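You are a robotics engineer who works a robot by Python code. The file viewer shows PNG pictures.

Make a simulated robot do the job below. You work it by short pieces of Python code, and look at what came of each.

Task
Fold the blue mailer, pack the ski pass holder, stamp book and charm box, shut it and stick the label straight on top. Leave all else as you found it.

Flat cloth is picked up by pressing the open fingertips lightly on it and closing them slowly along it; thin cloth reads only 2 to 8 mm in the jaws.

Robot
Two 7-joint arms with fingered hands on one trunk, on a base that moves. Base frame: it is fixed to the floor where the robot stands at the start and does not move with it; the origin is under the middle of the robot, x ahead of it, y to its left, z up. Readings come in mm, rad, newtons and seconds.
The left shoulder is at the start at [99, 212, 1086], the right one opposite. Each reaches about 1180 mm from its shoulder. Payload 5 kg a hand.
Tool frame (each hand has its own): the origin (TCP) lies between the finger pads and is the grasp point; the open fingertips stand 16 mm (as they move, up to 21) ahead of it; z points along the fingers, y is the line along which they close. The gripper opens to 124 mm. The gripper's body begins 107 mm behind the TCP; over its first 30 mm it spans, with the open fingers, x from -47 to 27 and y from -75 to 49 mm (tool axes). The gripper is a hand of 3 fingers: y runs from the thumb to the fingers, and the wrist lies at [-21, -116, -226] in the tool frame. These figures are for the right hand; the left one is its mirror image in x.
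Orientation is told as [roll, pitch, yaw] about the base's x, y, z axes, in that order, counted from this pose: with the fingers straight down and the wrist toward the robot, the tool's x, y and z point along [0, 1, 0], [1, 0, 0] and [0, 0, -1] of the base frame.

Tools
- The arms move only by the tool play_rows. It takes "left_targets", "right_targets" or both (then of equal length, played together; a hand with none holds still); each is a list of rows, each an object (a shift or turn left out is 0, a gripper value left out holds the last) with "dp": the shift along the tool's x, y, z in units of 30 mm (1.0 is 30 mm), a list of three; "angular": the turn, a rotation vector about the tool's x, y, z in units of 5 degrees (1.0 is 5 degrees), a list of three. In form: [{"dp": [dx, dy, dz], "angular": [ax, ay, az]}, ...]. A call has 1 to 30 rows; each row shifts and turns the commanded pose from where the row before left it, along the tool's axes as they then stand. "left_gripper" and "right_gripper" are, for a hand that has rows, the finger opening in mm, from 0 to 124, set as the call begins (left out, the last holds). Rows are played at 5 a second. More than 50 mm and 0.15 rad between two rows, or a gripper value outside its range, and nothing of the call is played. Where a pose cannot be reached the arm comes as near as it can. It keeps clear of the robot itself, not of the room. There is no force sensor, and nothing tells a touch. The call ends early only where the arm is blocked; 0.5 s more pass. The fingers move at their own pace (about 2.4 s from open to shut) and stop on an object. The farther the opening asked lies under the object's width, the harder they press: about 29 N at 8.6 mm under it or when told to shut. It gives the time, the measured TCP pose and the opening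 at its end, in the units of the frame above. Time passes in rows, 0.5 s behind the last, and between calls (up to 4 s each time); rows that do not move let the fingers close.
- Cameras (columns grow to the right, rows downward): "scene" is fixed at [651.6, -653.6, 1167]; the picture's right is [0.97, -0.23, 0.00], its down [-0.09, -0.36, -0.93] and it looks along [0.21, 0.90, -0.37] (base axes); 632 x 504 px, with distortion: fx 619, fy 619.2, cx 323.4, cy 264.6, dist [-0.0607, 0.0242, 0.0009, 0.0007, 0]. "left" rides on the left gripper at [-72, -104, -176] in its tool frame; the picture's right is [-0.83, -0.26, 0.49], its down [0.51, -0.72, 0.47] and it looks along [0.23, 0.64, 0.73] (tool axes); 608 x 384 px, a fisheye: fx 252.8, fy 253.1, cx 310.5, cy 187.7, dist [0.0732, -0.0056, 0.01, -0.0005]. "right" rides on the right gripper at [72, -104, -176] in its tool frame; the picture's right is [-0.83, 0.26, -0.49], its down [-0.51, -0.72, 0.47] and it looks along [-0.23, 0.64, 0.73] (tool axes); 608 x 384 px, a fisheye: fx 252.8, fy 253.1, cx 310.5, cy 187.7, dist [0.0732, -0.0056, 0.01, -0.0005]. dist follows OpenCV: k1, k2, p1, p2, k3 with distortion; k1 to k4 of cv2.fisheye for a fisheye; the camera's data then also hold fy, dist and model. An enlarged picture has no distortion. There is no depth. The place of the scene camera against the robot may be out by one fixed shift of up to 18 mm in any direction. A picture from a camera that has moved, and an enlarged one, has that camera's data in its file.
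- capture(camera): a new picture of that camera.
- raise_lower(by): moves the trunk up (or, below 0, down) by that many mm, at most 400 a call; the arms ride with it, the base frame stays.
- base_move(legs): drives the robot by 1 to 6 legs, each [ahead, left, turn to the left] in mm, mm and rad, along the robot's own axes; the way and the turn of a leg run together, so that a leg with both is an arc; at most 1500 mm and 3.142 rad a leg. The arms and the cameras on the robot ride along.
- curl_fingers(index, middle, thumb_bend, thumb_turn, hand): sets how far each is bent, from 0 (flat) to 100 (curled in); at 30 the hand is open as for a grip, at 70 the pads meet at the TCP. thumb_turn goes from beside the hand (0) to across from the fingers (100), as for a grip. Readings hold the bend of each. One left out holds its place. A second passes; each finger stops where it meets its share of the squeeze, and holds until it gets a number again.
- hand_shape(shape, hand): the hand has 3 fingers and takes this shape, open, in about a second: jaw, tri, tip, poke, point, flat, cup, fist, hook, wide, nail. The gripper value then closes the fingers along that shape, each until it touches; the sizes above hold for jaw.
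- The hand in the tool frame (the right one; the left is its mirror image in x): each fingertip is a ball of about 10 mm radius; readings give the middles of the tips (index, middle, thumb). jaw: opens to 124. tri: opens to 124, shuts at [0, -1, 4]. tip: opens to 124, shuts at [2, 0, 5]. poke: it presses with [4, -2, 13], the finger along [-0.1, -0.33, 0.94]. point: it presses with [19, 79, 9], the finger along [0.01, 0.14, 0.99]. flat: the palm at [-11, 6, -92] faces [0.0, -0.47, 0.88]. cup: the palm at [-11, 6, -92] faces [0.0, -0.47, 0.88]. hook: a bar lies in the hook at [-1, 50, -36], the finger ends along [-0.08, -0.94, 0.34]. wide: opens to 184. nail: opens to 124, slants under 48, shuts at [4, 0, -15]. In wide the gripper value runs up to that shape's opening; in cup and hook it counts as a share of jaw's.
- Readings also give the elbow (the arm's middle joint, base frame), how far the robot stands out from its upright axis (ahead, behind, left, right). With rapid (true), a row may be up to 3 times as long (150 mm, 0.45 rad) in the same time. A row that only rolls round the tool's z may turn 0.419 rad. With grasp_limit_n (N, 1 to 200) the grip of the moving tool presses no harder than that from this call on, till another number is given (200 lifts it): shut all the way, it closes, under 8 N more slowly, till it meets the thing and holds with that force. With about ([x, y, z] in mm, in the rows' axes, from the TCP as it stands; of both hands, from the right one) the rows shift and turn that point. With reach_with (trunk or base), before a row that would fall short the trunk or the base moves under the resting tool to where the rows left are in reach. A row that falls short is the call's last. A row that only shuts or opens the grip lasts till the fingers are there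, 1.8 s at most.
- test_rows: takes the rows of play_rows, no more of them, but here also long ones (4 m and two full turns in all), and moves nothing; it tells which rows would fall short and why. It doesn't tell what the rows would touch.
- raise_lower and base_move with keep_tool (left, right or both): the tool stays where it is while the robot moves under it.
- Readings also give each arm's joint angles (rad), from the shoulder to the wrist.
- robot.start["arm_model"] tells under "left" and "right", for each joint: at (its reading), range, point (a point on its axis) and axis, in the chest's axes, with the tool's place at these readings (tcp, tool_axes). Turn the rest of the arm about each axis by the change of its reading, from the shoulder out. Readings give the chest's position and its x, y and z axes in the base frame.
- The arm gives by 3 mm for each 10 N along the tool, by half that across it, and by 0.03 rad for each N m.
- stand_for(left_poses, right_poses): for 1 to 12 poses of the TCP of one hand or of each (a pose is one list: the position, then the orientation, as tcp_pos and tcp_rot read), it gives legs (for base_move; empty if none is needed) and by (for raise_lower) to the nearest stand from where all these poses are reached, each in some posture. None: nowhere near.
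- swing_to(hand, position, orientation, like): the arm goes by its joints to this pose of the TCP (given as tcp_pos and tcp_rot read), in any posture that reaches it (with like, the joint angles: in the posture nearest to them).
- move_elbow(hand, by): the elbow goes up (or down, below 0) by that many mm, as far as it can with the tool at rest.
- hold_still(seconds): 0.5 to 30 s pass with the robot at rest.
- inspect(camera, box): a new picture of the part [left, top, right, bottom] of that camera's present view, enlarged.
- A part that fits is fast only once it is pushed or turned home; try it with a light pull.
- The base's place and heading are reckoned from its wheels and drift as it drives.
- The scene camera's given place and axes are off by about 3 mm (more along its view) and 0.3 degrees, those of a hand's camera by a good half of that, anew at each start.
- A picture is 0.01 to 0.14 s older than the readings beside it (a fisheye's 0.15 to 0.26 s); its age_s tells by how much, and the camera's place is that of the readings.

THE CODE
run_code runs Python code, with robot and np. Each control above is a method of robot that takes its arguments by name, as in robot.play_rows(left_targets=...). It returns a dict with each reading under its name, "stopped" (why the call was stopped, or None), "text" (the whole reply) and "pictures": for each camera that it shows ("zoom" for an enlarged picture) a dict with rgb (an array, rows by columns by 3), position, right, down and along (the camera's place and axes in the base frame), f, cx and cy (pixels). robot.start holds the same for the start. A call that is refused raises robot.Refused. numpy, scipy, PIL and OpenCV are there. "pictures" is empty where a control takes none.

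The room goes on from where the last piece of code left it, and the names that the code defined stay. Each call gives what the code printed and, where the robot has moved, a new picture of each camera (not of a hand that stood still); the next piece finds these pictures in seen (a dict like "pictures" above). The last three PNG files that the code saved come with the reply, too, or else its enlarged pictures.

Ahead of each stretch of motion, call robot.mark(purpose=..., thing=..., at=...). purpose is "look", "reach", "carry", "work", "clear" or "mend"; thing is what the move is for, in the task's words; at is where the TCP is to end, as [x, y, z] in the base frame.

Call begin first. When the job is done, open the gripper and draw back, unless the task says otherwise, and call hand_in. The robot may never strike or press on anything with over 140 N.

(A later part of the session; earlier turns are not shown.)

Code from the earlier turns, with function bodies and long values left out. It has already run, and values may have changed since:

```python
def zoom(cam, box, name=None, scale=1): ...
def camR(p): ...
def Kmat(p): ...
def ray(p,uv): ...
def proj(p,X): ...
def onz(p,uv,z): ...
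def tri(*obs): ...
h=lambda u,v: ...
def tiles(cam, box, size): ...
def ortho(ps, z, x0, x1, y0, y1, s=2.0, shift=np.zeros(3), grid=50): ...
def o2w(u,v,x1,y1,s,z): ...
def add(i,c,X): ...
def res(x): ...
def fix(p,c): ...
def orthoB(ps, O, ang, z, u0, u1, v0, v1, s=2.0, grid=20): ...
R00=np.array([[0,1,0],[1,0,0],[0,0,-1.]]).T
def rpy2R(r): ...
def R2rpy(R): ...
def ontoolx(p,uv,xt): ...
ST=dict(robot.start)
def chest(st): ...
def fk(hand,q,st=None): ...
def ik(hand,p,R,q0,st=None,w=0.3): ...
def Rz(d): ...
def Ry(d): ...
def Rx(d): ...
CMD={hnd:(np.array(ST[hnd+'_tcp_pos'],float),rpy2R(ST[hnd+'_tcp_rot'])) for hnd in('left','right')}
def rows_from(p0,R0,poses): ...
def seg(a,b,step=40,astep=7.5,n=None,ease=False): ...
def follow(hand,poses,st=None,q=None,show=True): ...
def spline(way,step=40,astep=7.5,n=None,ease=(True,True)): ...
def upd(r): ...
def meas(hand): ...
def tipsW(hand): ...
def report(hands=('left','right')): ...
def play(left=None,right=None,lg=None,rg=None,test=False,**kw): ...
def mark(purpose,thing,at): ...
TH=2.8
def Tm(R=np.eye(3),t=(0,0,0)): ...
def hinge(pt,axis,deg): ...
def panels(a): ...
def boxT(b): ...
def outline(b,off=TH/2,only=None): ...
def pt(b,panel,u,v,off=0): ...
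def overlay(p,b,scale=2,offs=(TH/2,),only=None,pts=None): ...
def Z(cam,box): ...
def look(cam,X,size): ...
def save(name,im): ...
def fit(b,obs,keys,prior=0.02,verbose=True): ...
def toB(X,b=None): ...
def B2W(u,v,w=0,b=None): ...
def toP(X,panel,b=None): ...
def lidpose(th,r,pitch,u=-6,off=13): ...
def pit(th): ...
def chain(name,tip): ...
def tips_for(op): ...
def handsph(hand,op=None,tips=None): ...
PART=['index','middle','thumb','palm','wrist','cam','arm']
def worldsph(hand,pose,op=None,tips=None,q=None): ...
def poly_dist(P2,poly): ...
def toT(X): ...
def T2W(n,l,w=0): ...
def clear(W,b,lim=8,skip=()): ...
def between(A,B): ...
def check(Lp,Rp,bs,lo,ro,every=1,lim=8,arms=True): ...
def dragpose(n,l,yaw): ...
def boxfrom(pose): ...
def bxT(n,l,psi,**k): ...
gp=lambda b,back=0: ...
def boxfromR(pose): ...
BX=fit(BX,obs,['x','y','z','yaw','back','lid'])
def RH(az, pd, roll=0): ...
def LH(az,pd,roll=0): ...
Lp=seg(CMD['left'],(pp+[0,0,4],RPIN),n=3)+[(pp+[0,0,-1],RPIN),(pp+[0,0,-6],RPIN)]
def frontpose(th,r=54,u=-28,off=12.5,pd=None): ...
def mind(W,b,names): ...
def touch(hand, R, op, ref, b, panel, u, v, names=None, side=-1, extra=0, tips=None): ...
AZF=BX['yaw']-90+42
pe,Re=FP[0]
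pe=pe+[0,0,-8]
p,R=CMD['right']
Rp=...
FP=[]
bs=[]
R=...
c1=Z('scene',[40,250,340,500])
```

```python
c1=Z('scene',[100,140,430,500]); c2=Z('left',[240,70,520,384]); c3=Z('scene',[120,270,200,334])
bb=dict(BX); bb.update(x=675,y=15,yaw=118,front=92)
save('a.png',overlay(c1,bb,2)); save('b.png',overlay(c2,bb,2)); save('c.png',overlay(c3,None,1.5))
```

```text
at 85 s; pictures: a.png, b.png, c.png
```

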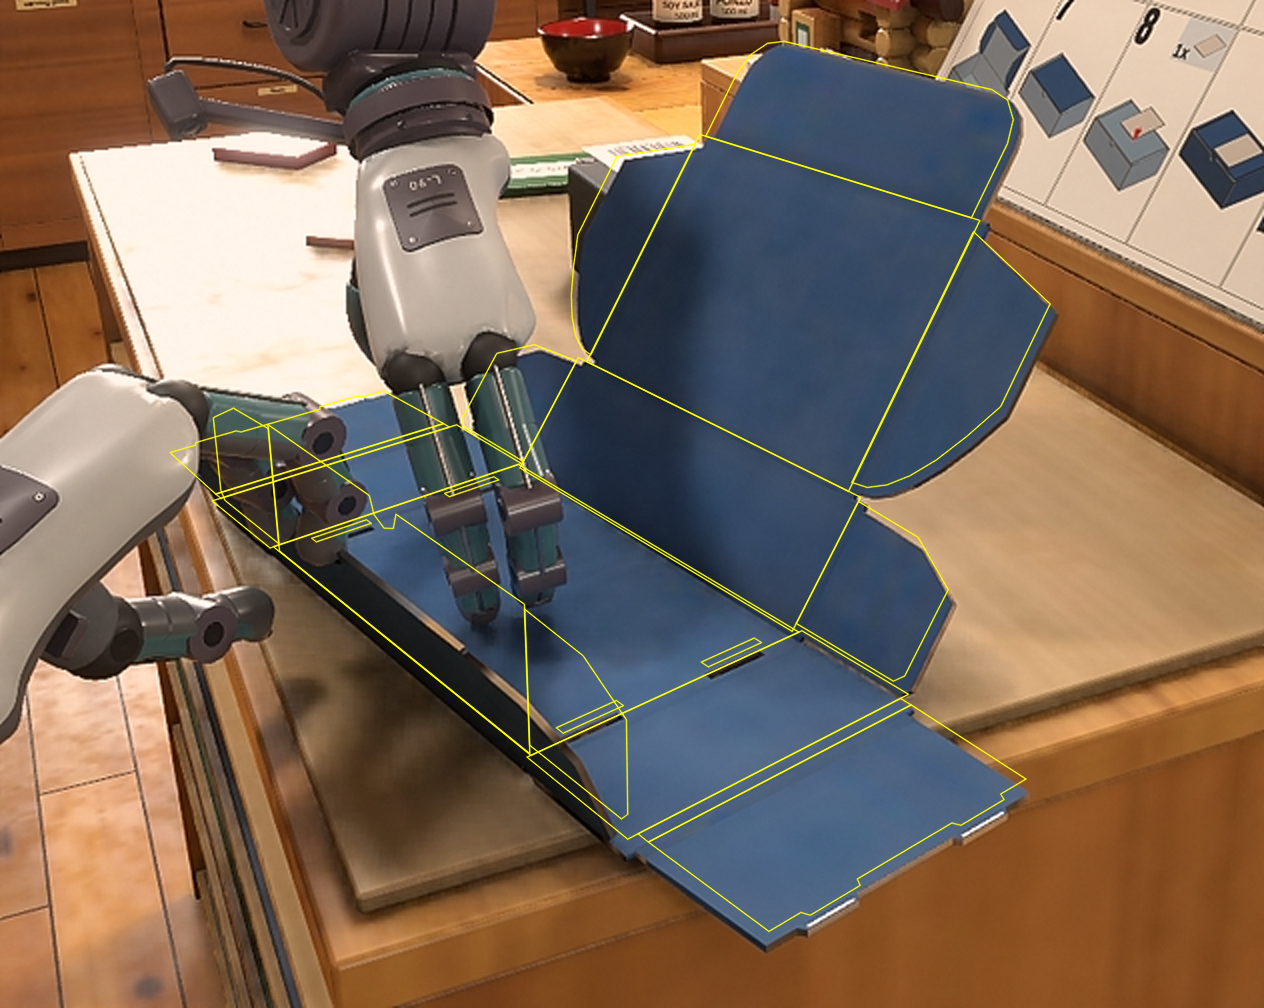

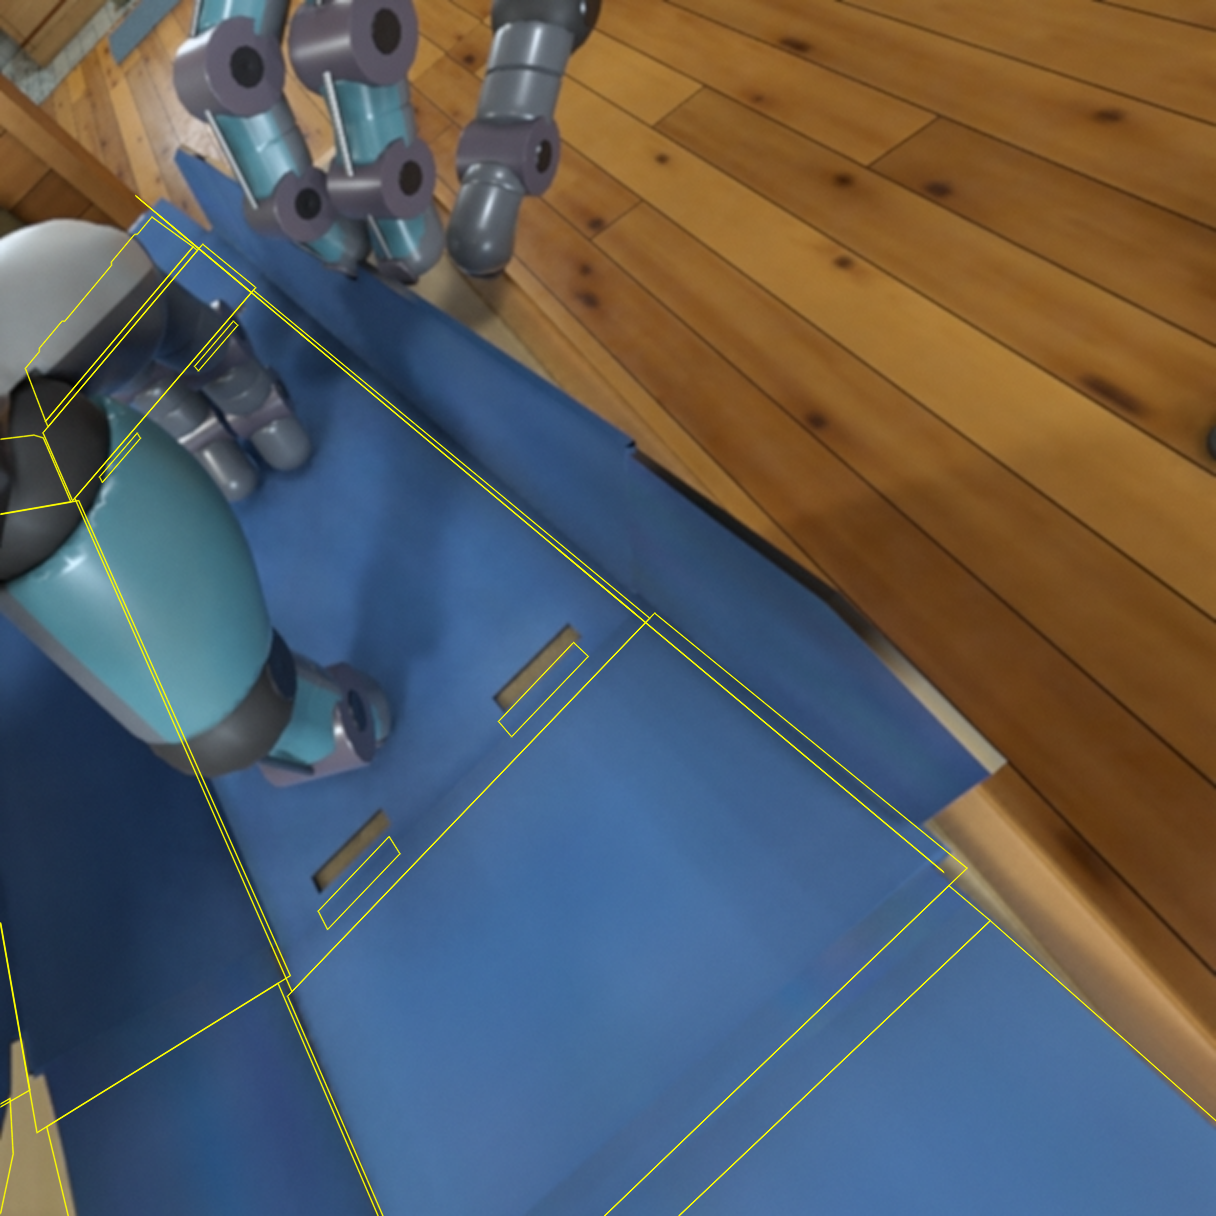

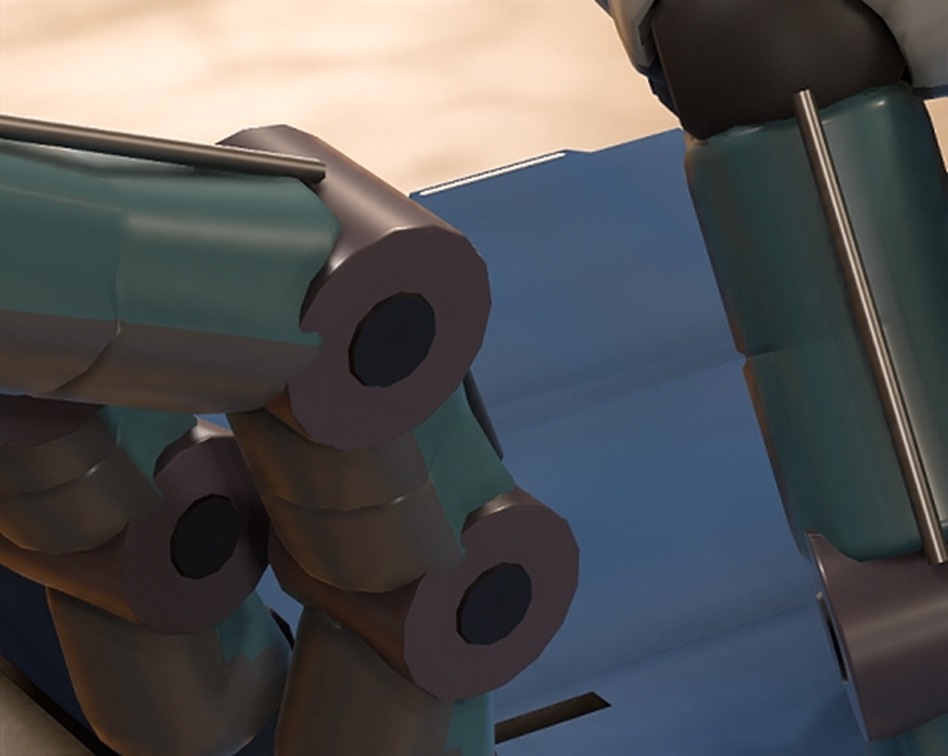

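```python
r=robot.capture(camera='scene'); print([k for k in r.keys()])
obs=[(c1,'wR',-151,-233.5,1,(1054,313)),(c1,'beR',-167.3,-111.7,1,(952,601)),(c1,'iR',-239,61,1,(765,941)),(c1,'iR',-239,-61,1,(1025,791)),(c1,'front',-105,129,0,(465,653)),(c1,'lid',-97.5,-258,1,(987,225)),
(c2,'feL',167.3,111.7,1,(992,769)),(c2,'feL',142,124.8,1,(828,602)),(c2,'front',105,129,1,(626,446)),(c2,'feR',-167.3,111.7,1,(174,156)),(c2,'base',104,49,1,(582,638)),(c2,'base',99.3,-49,1,(313,877)),(c2,'base',104,-21,1,(391,825))]
BX=fit(bb,obs,['x','y','z','yaw','back','front']); 
print(toT([BX['x'],BX['y'],0])); print(toB(tipsW('left'))); print(toP(tipsW('right'),'front'))
save('a.png',overlay(Z('scene',[100,140,430,500]),BX,2))
```

```text
['stopped', 'text', 'taken', 'pictures']
{'x': 674.7, 'y': 8.9, 'z': 791.0, 'yaw': 117.1, 'back': 52.3, 'front': 72.0} res [0.7 0.8 2.5 1.2 3.7 0.9 1.1 1.5 0.4 5.5 1.  1.6 0.8]
[[107.7 -97.3   0. ]]
[[ -7.1  24.9  13.2]
 [-15.3   2.3  15.5]
 [ 79.3 -11.9  13.6]]
[[ 24.3 125.9  -3.9]
 [  5.6 124.9  14.1]
 [ 12.8 101.8 -37.7]]
at 85 s; pictures: a.png
```

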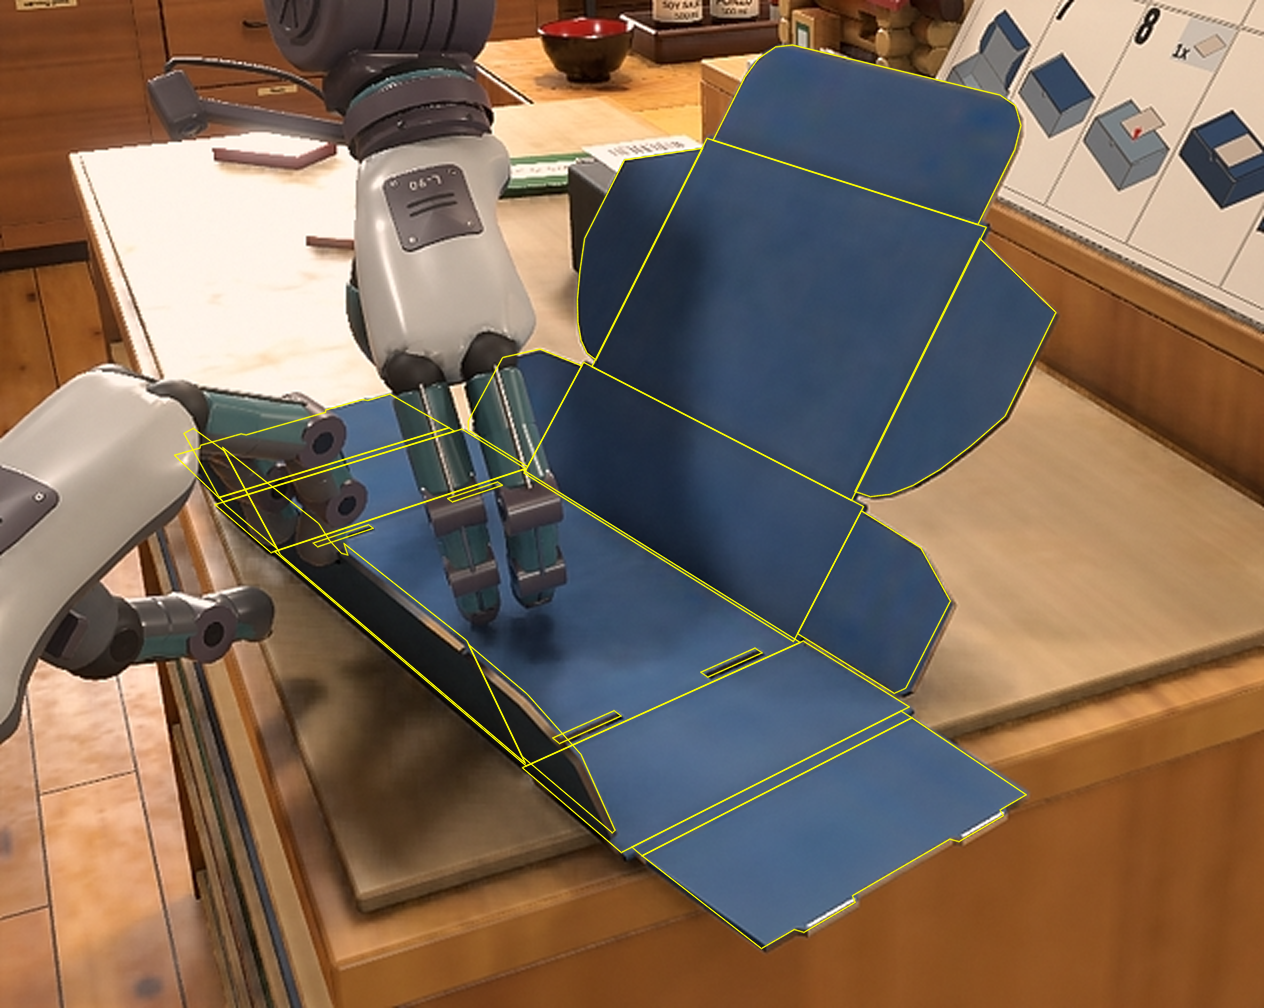

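```python
r=robot.hold_still(seconds=0.5); upd(r); report()
print(toB(tipsW('left'))); print(toP(tipsW('right'),'front'))
c2=Z('left',[240,70,520,384]); save('a.png',overlay(c2,BX,2,pts=tipsW('right')))
c3=Z('right',[120,140,520,370]); save('b.png',overlay(c3,BX,2,offs=(-TH/2,),only=['front','feL','feR']))
```

```text
left tcp [654.1  36.6 806.9] err [-3.6  0.8  5.4] roterr [ 0.7 -0.  -0.1] open 71.4 jaw bend [47.0, 46.0, 48.0, 99.0] 
   tips [[-9.0, 45.9, 4.6], [15.2, 46.8, 4.5], [-1.3, -48.0, 2.6]] elbow [452.3, 507.8, 1224.3] q [-0.511, 2.421, 0.908, 2.033, 1.885, -0.45, -0.393]
right tcp [574.9 -31.1 839.5] err [-6.6 -3.3 14.6] roterr [-0.  -2.6  0.2] open 21.1 jaw bend [65.0, 65.0, 63.0, 100.0] 
   tips [[8.3, 18.5, 3.7], [-14.5, 19.3, 4.5], [-0.8, -22.4, 4.3]] elbow [235.8, -629.2, 893.2] q [1.169, 1.117, -1.045, 2.454, 2.676, 0.435, -1.564]
t 85.5 stopped None chest [80.1, 0.9, 1097.4]
[[ -7.1  27.9  12.6]
 [-15.3   5.2  14.9]
 [ 80.1  -7.9  13.8]]
[[ 20.6 135.   -8.5]
 [ -0.7 129.9  -1.9]
 [  8.6 110.2 -40. ]]
at 86 s; pictures: scene, right, a.png, b.png
```

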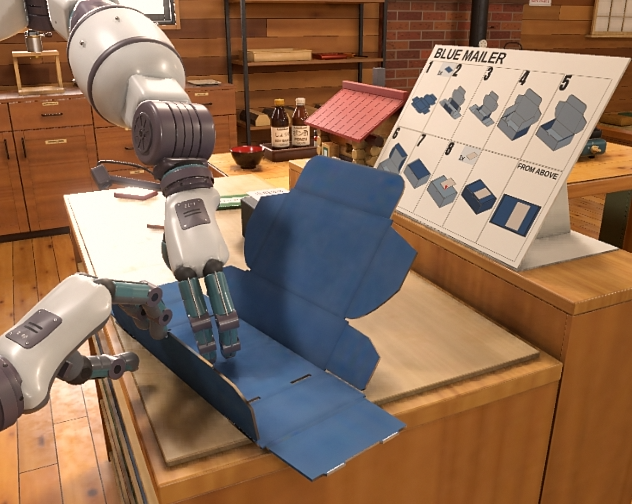

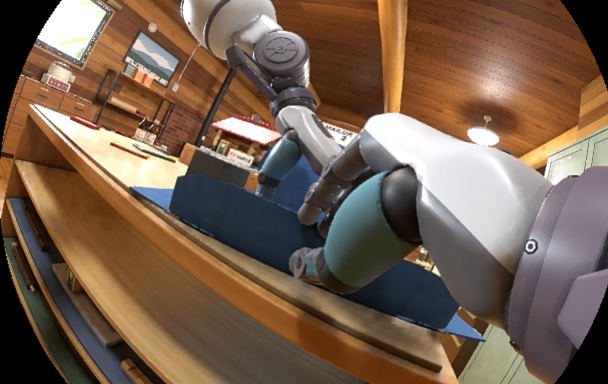

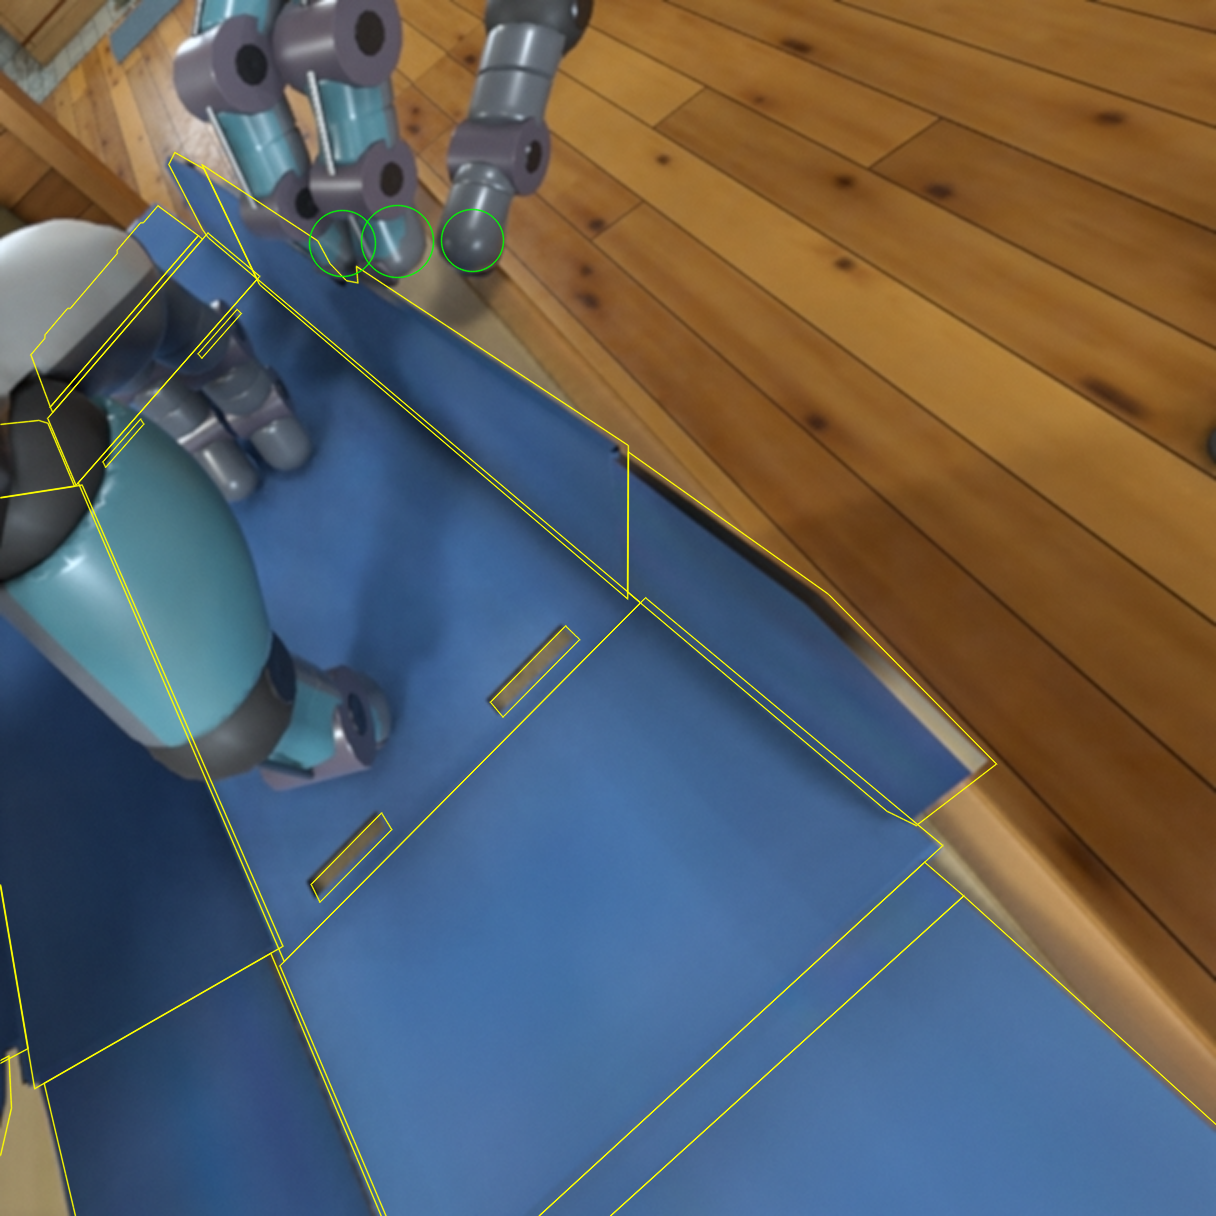

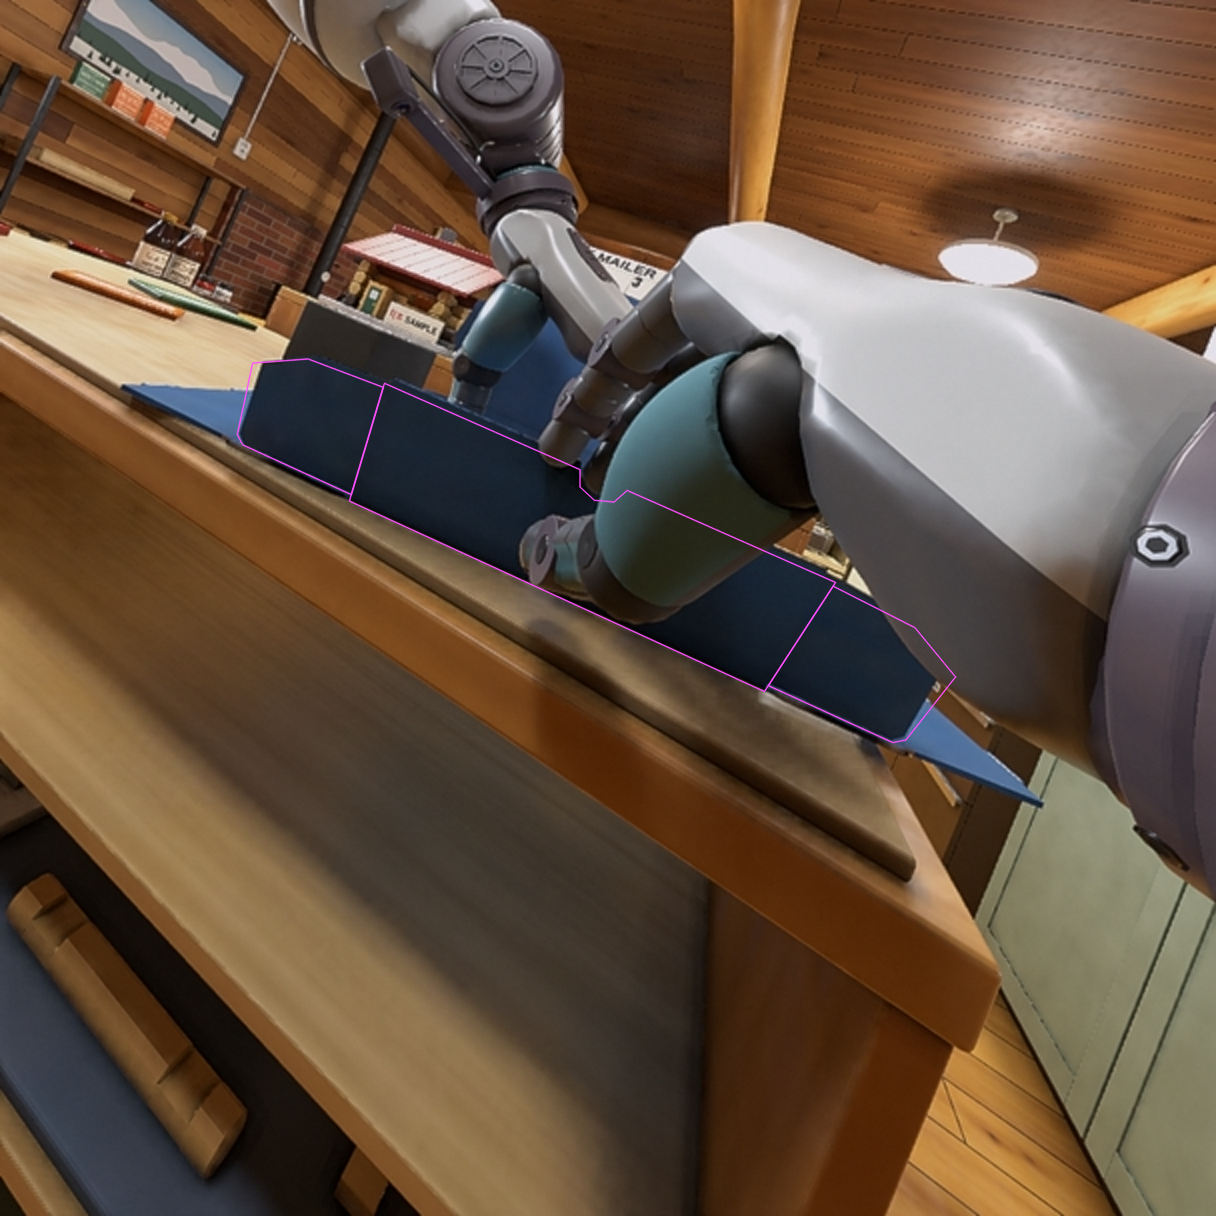

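```python
p,R=CMD['right']; Vv=Rz(BX['yaw'])[:,1]; Uu=Rz(BX['yaw'])[:,0]
pm,_=meas('right')
Rp=[(p+(pm-p)*0.5,R),(pm+[0,0,2],R),(pm+[0,0,12]+6*Vv,R),(pm+[0,0,18]+22*Vv,R),(pm+[0,0,14]+42*Vv+6*Uu,R),(pm+[0,0,8]+52*Vv+10*Uu,R)]
mark('mend','blue mailer',Rp[-1][0])
r=play(None,Rp); report()
for yaw in(117,100):
    b=dict(BX,yaw=yaw); print(yaw)
    print(robot.test_rows(left_targets=rows_from(*CMD['left'],[(B2W(120,0,110,b),LH(yaw-180,55,-30)),(B2W(170,0,42,b),LH(yaw-180,28)),(B2W(85,0,42,b),LH(yaw-180,28))]))['text'].split('\n')[0])
    print(robot.test_rows(right_targets=rows_from(*CMD['right'],[(B2W(-200,120,80,b),RH(yaw-30,30,30)),(B2W(-170,0,42,b),RH(yaw,28)),(B2W(-85,0,42,b),RH(yaw,28)),(B2W(-260,0,20,b),RH(yaw,10)),(B2W(-220,0,-25,b),RH(yaw,0))]))['text'].split('\n')[0])
BX['front']=50
c1=Z('scene',[100,140,430,500]); c2=Z('left',[240,70,520,384])
save('a.png',overlay(c1,BX,2)); save('b.png',overlay(c2,BX,2))
```

```text
left tcp [655.7  35.6 808. ] err [-2.  -0.2  6.5] roterr [0.9 0.2 0.4] open 73.5 jaw bend [47.0, 46.0, 46.0, 99.0] 
   tips [[-9.0, 45.9, 4.6], [15.2, 46.8, 4.5], [-1.3, -48.4, 4.0]] elbow [449.3, 505.1, 1226.8] q [-0.504, 2.424, 0.901, 2.035, 1.881, -0.45, -0.379]
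right tcp [560.  -40.4 853.1] err [35.9  5.5  5.6] roterr [-0.  -0.1  0.1] open 22.1 jaw bend [63.0, 63.0, 63.0, 100.0] 
   tips [[9.5, 21.7, 4.5], [-15.0, 21.1, 4.8], [-0.8, -22.4, 4.3]] elbow [234.4, -640.5, 920.8] q [1.251, 1.18, -1.119, 2.512, 2.712, 0.478, -1.52]
t 87.5 stopped None chest [82.9, 0.3, 1098.6]
117
left hand would fall short: row 2, 3 (row 2: joint 4 at its end (1 is at the shoulder); short by 67.0 mm and 0.541 rad; another posture of the arm reaches the last pose; with reach_with the robot looks for a place from which the rows are in reach)
every row is in reach
100
every row is in reach
every row is in reach
at 87 s; pictures: scene, right, a.png, b.png
```

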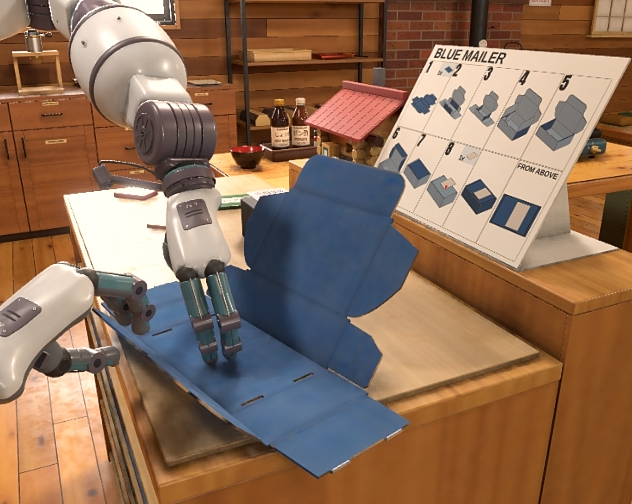

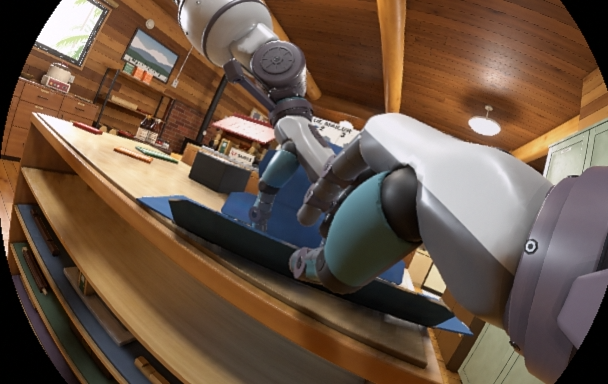

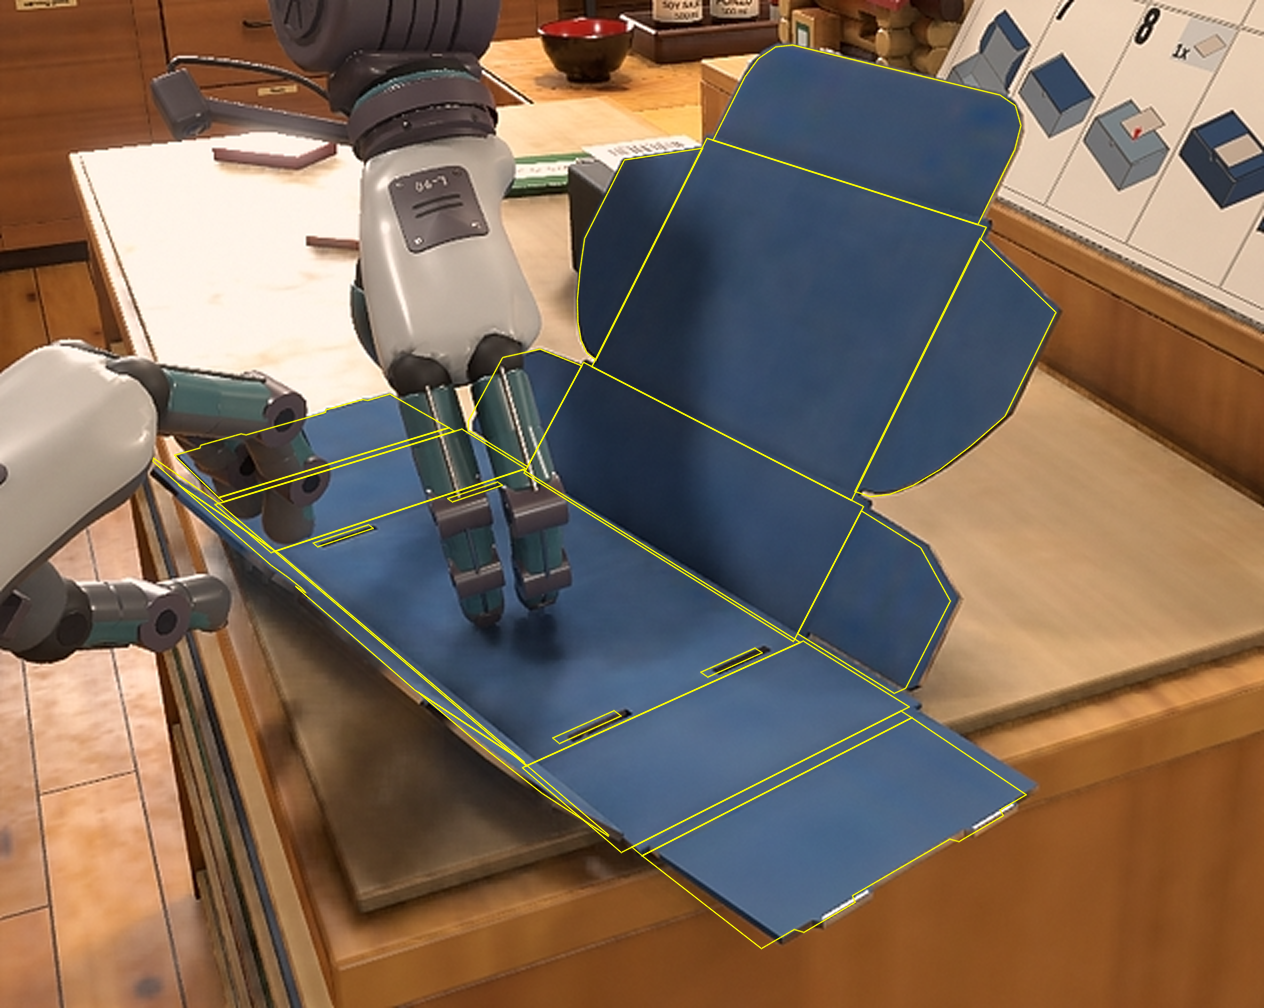

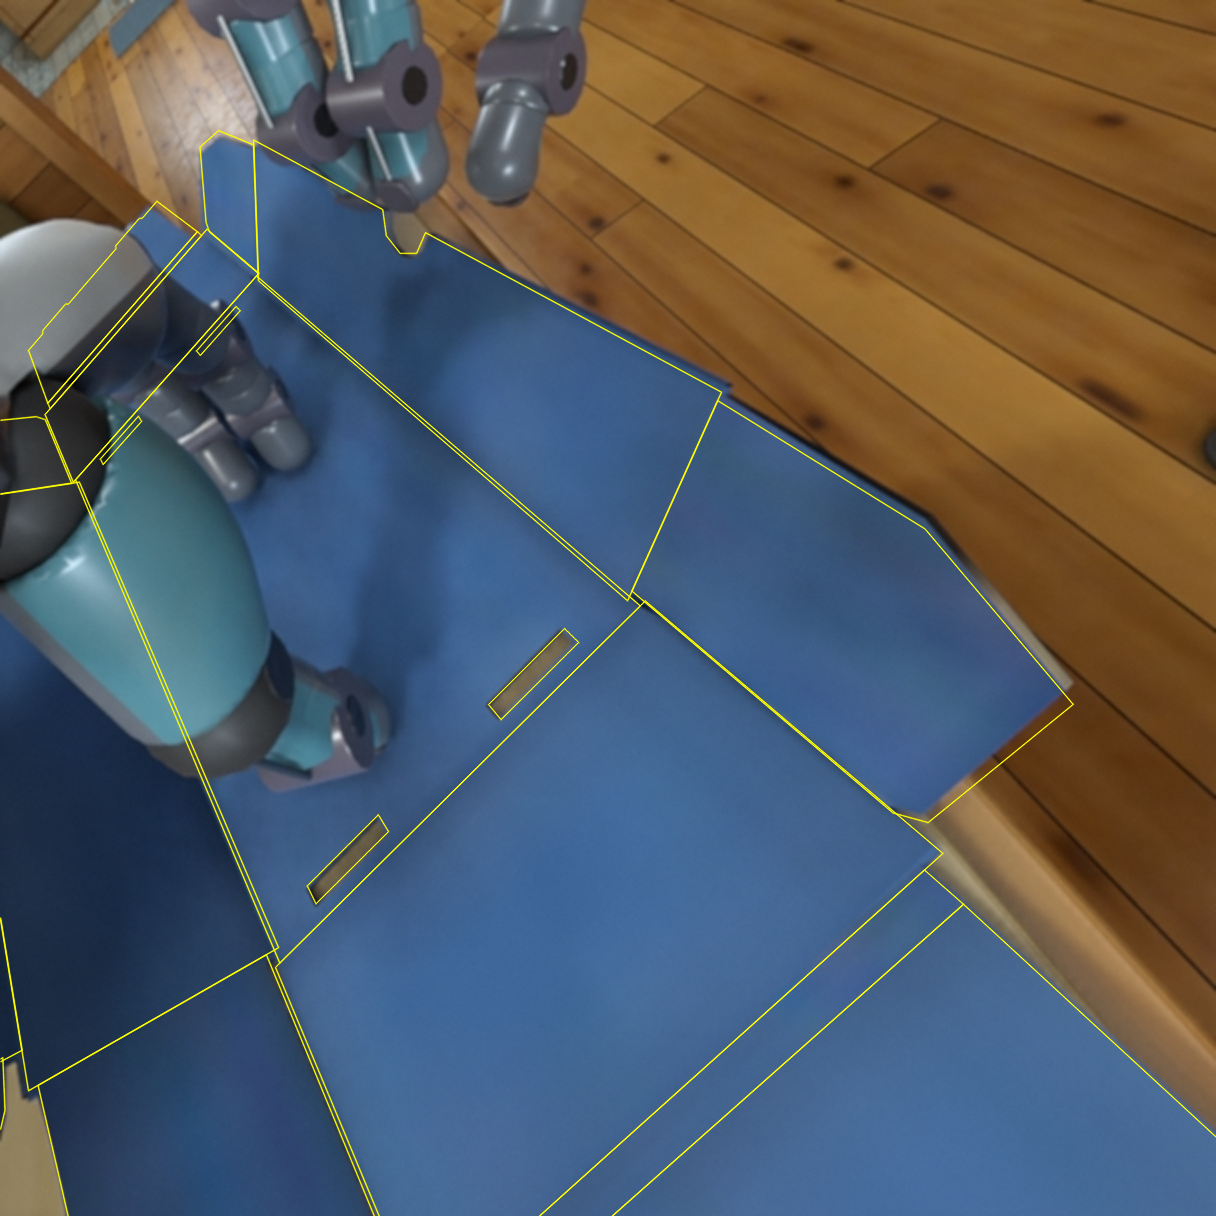

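```python
print(robot.test_rows(right_targets=[{'dp':[0,0,0],'angular':[0,0,0]}])['text']); print(tipsW('right'))
obs=[(c1,'wR',-151,-233.5,1,(1058,310)),(c1,'beR',-167.3,-111.7,1,(958,596)),(c1,'iR',-239,61,1,(778,935)),(c1,'iR',-239,-61,1,(1038,787)),
(c2,'feL',167.3,111.7,1,(1066,688)),(c2,'front',105,129,1,(731,385)),(c2,'feR',-167.3,111.7,1,(201,150)),(c2,'base',104,49,1,(578,642)),(c2,'base',99.3,-49,1,(308,885))]
BX=fit(BX,obs,['x','y','yaw','back','front'])
RPIN=Rz(BX['yaw']-180)@R00@Ry(4)@Rx(0.8)
pp=B2W(8,-24,16.3)
print(toB(np.array(ST['left_fingertips'])@RPIN.T+pp))
pl,Rl=CMD['left']
Lp=spline([CMD['left'],(pl+[0,0,16],Rl),(pp+[0,0,12],RPIN)],step=14,astep=5)
check(Lp,None,BX,74,22,2,arms=False)
mark('mend','blue mailer',Lp[-1][0])
r=play(Lp)
r=robot.raise_lower(by=130,keep_tool='both'); upd(r); print(r['text'])
```

```text
every row is in reach
right fingertips at the last pose, as now bent (base frame): [[569.0, -22.0, 868.0], [585.0, -39.0, 864.0], [551.0, -44.0, 835.0]]
[[567.5 -23.1 868.1]
 [584.1 -40.6 863.6]
 [550.3 -46.4 833.3]]
{'x': 676.8, 'y': 9.8, 'yaw': 118.0, 'back': 52.0, 'front': 44.6} res [0.8 0.7 2.  1.1 1.2 0.5 1.1 1.1 1.2]
[[-37.8 -15.4  12. ]
 [-38.7 -39.5  13.8]
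 [ 56.5 -22.9  14.5]]
0 L {'base:index': 2, 'base:middle': 4, 'base:thumb': 2, 'mat:index': 5, 'mat:middle': 7, 'mat:thumb': 4} R {} LR (85, 'index', 'middle') 
2 L {} R {} LR (92, 'index', 'middle') 
4 L {} R {} LR (112, 'palm', 'middle') 
6 L {} R {} LR (125, 'palm', 'middle') 
time: 91.9
left_tcp_pos: [693.2, 28.7, 818.1]
left_tcp_rot: [0.068, 0.013, -1.082]
left_opening: 74.4
left_shape: jaw
left_bend: [47.0, 46.0, 46.0, 99.0]
left_fingertips: [[-9.0, 45.9, 4.6], [15.2, 46.8, 4.5], [-0.1, -48.2, 3.4]]
left_joint angles: [-0.836, 2.51, 0.922, 1.897, 1.271, -0.419, 0.342]
left_elbow: [476.0, 468.7, 1274.8]
right_tcp_pos: [560.7, -39.2, 851.5]
right_tcp_rot: [0.249, -0.856, 0.578]
right_opening: 22.1
right_shape: jaw
right_bend: [63.0, 63.0, 63.0, 100.0]
right_fingertips: [[9.5, 21.7, 4.5], [-15.0, 21.1, 4.8], [-0.8, -22.4, 4.3]]
right_joint angles: [0.86, 1.052, -1.023, 2.292, 2.293, 0.332, -1.309]
right_elbow: [185.6, -608.3, 962.8]
trunk travel left (down, up): [-405.0, 158.0]
robot x, y, heading: [0.3, -2.5, 0.002]
stands out: [756.0, 270.0, 564.0, 699.0]
chest position: [61.0, -0.0, 1217.4]
chest axes: [[0.8703, 0.0, -0.4926], [0.0, 1.0, 0.0], [0.4926, 0.0, 0.8703]]
at 92 s; pictures: scene, left
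```

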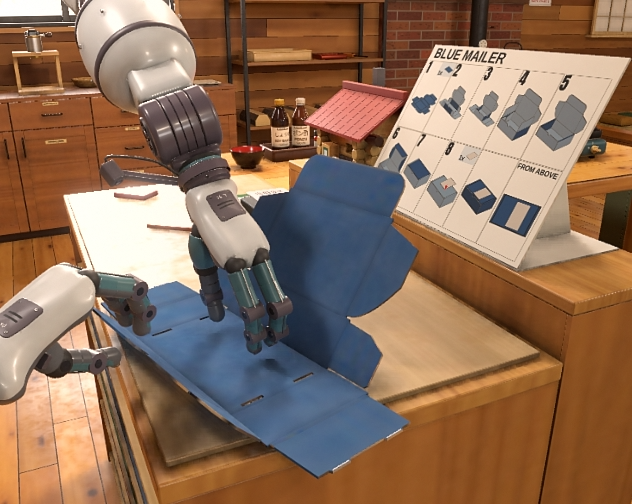

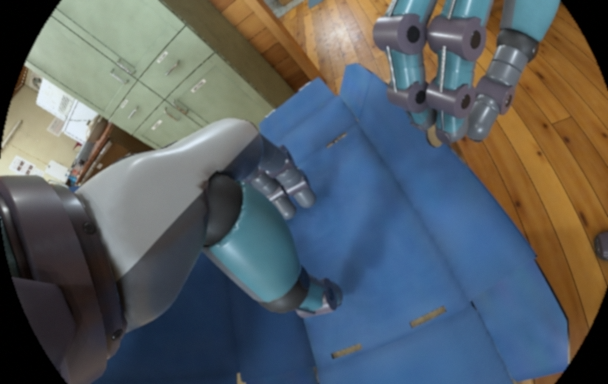

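```python
def sync(hand):
    p,R=meas(hand)
    t=robot.test_rows(**{hand+'_targets':[{'dp':[0,0,0],'angular':[0,0,0]}]})['text']
    T=np.array(eval(t[t.index('[['):t.index(']]')+2])); d=(T-tipsW(hand)).mean(0)
    CMD[hand]=(p+d,R); return d
print(sync('right'),CMD['left'][0]-meas('left')[0])
def front2(th,r,pd,off=12.7,u=0):
    t=np.radians(th); v=66+r*np.cos(t)+off*np.sin(t); w=r*np.sin(t)-off*np.cos(t)-1.4
    R=RH(BX['yaw']-90,pd)
    return B2W(u,v,w)-R@np.array([8.5,0,4]),R
ths=[45,56,68,80,92,103,113,122,129,133,135]
FP=[front2(t,np.interp(t,[45,70,135],[64,56,54]),np.interp(t,[45,90,135],[22,26,50])) for t in ths]
pe,Re=front2(45,66,22,off=20)
Vv=Rz(BX['yaw'])[:,1]
Rp=spline([CMD['right'],(B2W(0,150,60),RH(42,28,40)),(pe+22*Vv+[0,0,3],Re),(pe,Re)],step=20)
Lp=[(pp+[0,0,3],RPIN),(pp+[0,0,-2],RPIN),(pp+[0,0,-6.5],RPIN)]
print(len(Rp))
for i,pz in enumerate(Rp): print(i,clear(worldsph('right',pz,min(124,22+10*i)),BX,8),end=' ')
print()
for t,pz in zip(ths,FP): print(t,clear(worldsph('right',pz,124),dict(BX,front=t),5),between(worldsph('right',pz,124),worldsph('left',Lp[-1],74)))
play(Lp,Rp+FP,test=True)
```

```text
[-0.7  0.5  1.3] [ 1.  -0.6  1.4]
16
0 {} 1 {} 2 {} 3 {} 4 {} 5 {} 6 {} 7 {} 8 {} 9 {} 10 {} 11 {} 12 {} 13 {} 14 {'mat:middle': 4} 15 {'front:index': 8, 'mat:middle': 1} 
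45 {'front:index': 1, 'mat:middle': 4} (114, 'index', 'index')
56 {'front:index': 1} (104, 'index', 'index')
68 {'front:index': 1} (92, 'index', 'index')
80 {'front:index': 1} (81, 'index', 'index')
92 {'front:index': 1} (70, 'index', 'index')
103 {'front:index': 1, 'front:thumb': 5} (60, 'index', 'index')
113 {'front:index': 1, 'front:thumb': 4} (51, 'index', 'index')
122 {'front:index': 1, 'front:thumb': 3} (39, 'cam', 'cam')
129 {'front:index': 1, 'front:middle': 4, 'front:thumb': 3} (25, 'cam', 'cam')
133 {'front:index': 1, 'front:middle': 3, 'front:thumb': 3} (18, 'cam', 'cam')
135 {'front:index': 1, 'front:middle': 3, 'front:thumb': 3} (15, 'cam', 'cam')
every row is in reach
left fingertips at the last pose, as now bent (base frame): [[707.0, -16.0, 795.0], [729.0, -6.0, 796.0], [671.0, 71.0, 797.0]]
right fingertips at the last pose, as now bent (base frame): [[655.0, -25.0, 836.0], [639.0, -34.0, 821.0], [628.0, 9.0, 831.0]]
at 92 s; pictures: scene
```

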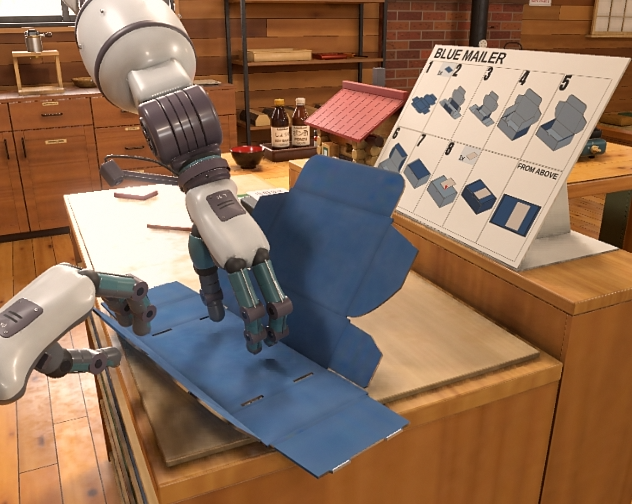

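```python
def front2(th,r,pd,off=12.5,u=-3):
    t=np.radians(th); v=66+r*np.cos(t)+off*np.sin(t); w=r*np.sin(t)-off*np.cos(t)-1.4
    R=RH(BX['yaw']-90-0.5,pd,-3)
    return B2W(u,v,w)-R@np.array([4.5,0,3.2]),R
ths=[48,58,69,80,92,103,113,122,129,133,135]
FP=[front2(t,np.interp(t,[48,70,135],[64,56,55]),np.interp(t,[45,90,135],[24,26,45])) for t in ths]
pe,Re=front2(47,69,24,off=19)
Rp=spline([CMD['right'],(B2W(0,150,60),RH(42,28,40)),(pe+22*Vv+[0,0,4],Re),(pe,Re)],step=20)
for t,pz in zip([45]+ths,[Rp[-1]]+FP): print(t,clear(worldsph('right',pz,124),dict(BX,front=t),5),between(worldsph('right',pz,124),worldsph('left',Lp[-1],74)))
mark('reach','blue mailer',Rp[-1][0])
r=play([CMD['left']]*(len(Rp)-4)+Lp,Rp,rg=124); report()
mark('work','blue mailer',FP[-1][0])
r=play(None,FP); report()
BX['front']=131
c1=Z('scene',[100,140,430,500]); c2=Z('left',[240,70,520,384])
save('a.png',overlay(c1,BX,2)); save('b.png',overlay(c2,BX,2))
```

```text
45 {} (121, 'index', 'index')
48 {'front:index': 0, 'front:thumb': 1} (112, 'index', 'index')
58 {'front:index': 0, 'front:thumb': 0} (102, 'index', 'index')
69 {'front:index': 0, 'front:thumb': 0} (91, 'index', 'index')
80 {'front:index': 0, 'front:thumb': 0} (82, 'index', 'index')
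92 {'front:index': 0, 'front:thumb': 0} (70, 'thumb', 'thumb')
103 {'front:index': 0, 'front:thumb': 0} (59, 'thumb', 'thumb')
113 {'front:index': 0, 'front:thumb': 0} (50, 'thumb', 'thumb')
122 {'front:index': 0, 'front:middle': 3, 'front:thumb': 0} (42, 'thumb', 'thumb')
129 {'front:index': 0, 'front:middle': 1, 'front:thumb': 0} (30, 'cam', 'cam')
133 {'front:index': 0, 'front:middle': 0, 'front:thumb': 0} (24, 'cam', 'cam')
135 {'front:index': 0, 'front:middle': 0, 'front:thumb': 0} (20, 'cam', 'cam')
left tcp [693.5  27.5 807.1] err [-0.7 -0.6  6.1] roterr [-1.3 -0.4 -0.2] open 74.6 jaw bend [47.0, 46.0, 46.0, 99.0] 
   tips [[-8.4, 44.9, 4.9], [15.2, 46.8, 4.5], [-0.1, -48.2, 3.4]] elbow [477.1, 471.8, 1266.3] q [-0.862, 2.508, 0.923, 1.887, 1.234, -0.391, 0.36]
right tcp [560.1 -54.2 824.8] err [-1.6  0.1  0.3] roterr [-0.  -0.6  0.2] open 118.2 jaw bend [31.0, 30.0, 33.0, 98.0] 
   tips [[9.3, 68.5, 4.6], [-16.4, 72.3, 4.9], [-0.1, -72.4, 2.3]] elbow [45.1, -365.4, 751.9] q [0.384, 0.375, -0.733, 2.347, 2.307, 1.311, -0.796]
t 95.6 stopped None chest [59.4, -0.1, 1216.8]
left tcp [694.3  28.4 806.7] err [0.1 0.3 5.7] roterr [-0.9 -0.5 -0.1] open 74.2 jaw bend [46.0, 46.0, 46.0, 100.0] 
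   tips [[-8.8, 48.0, 5.3], [15.2, 46.8, 4.5], [-0.1, -48.2, 3.4]] elbow [479.1, 470.6, 1265.0] q [-0.869, 2.512, 0.923, 1.881, 1.227, -0.396, 0.367]
right tcp [640.6 -12.6 837.4] err [-0.9 -0.6  0.8] roterr [-0.1 -0.1 -0.3] open 113.5 jaw bend [30.0, 30.0, 36.0, 98.0] 
   tips [[9.1, 72.9, 4.4], [-16.4, 72.3, 4.9], [2.2, -70.9, 1.9]] elbow [182.7, -258.8, 745.3] q [0.682, 0.152, -0.7, 2.208, 2.548, 1.705, -1.229]
t 98.4 stopped None chest [58.4, -0.1, 1220.2]
at 99 s; pictures: scene, right, left, a.png, b.png
```

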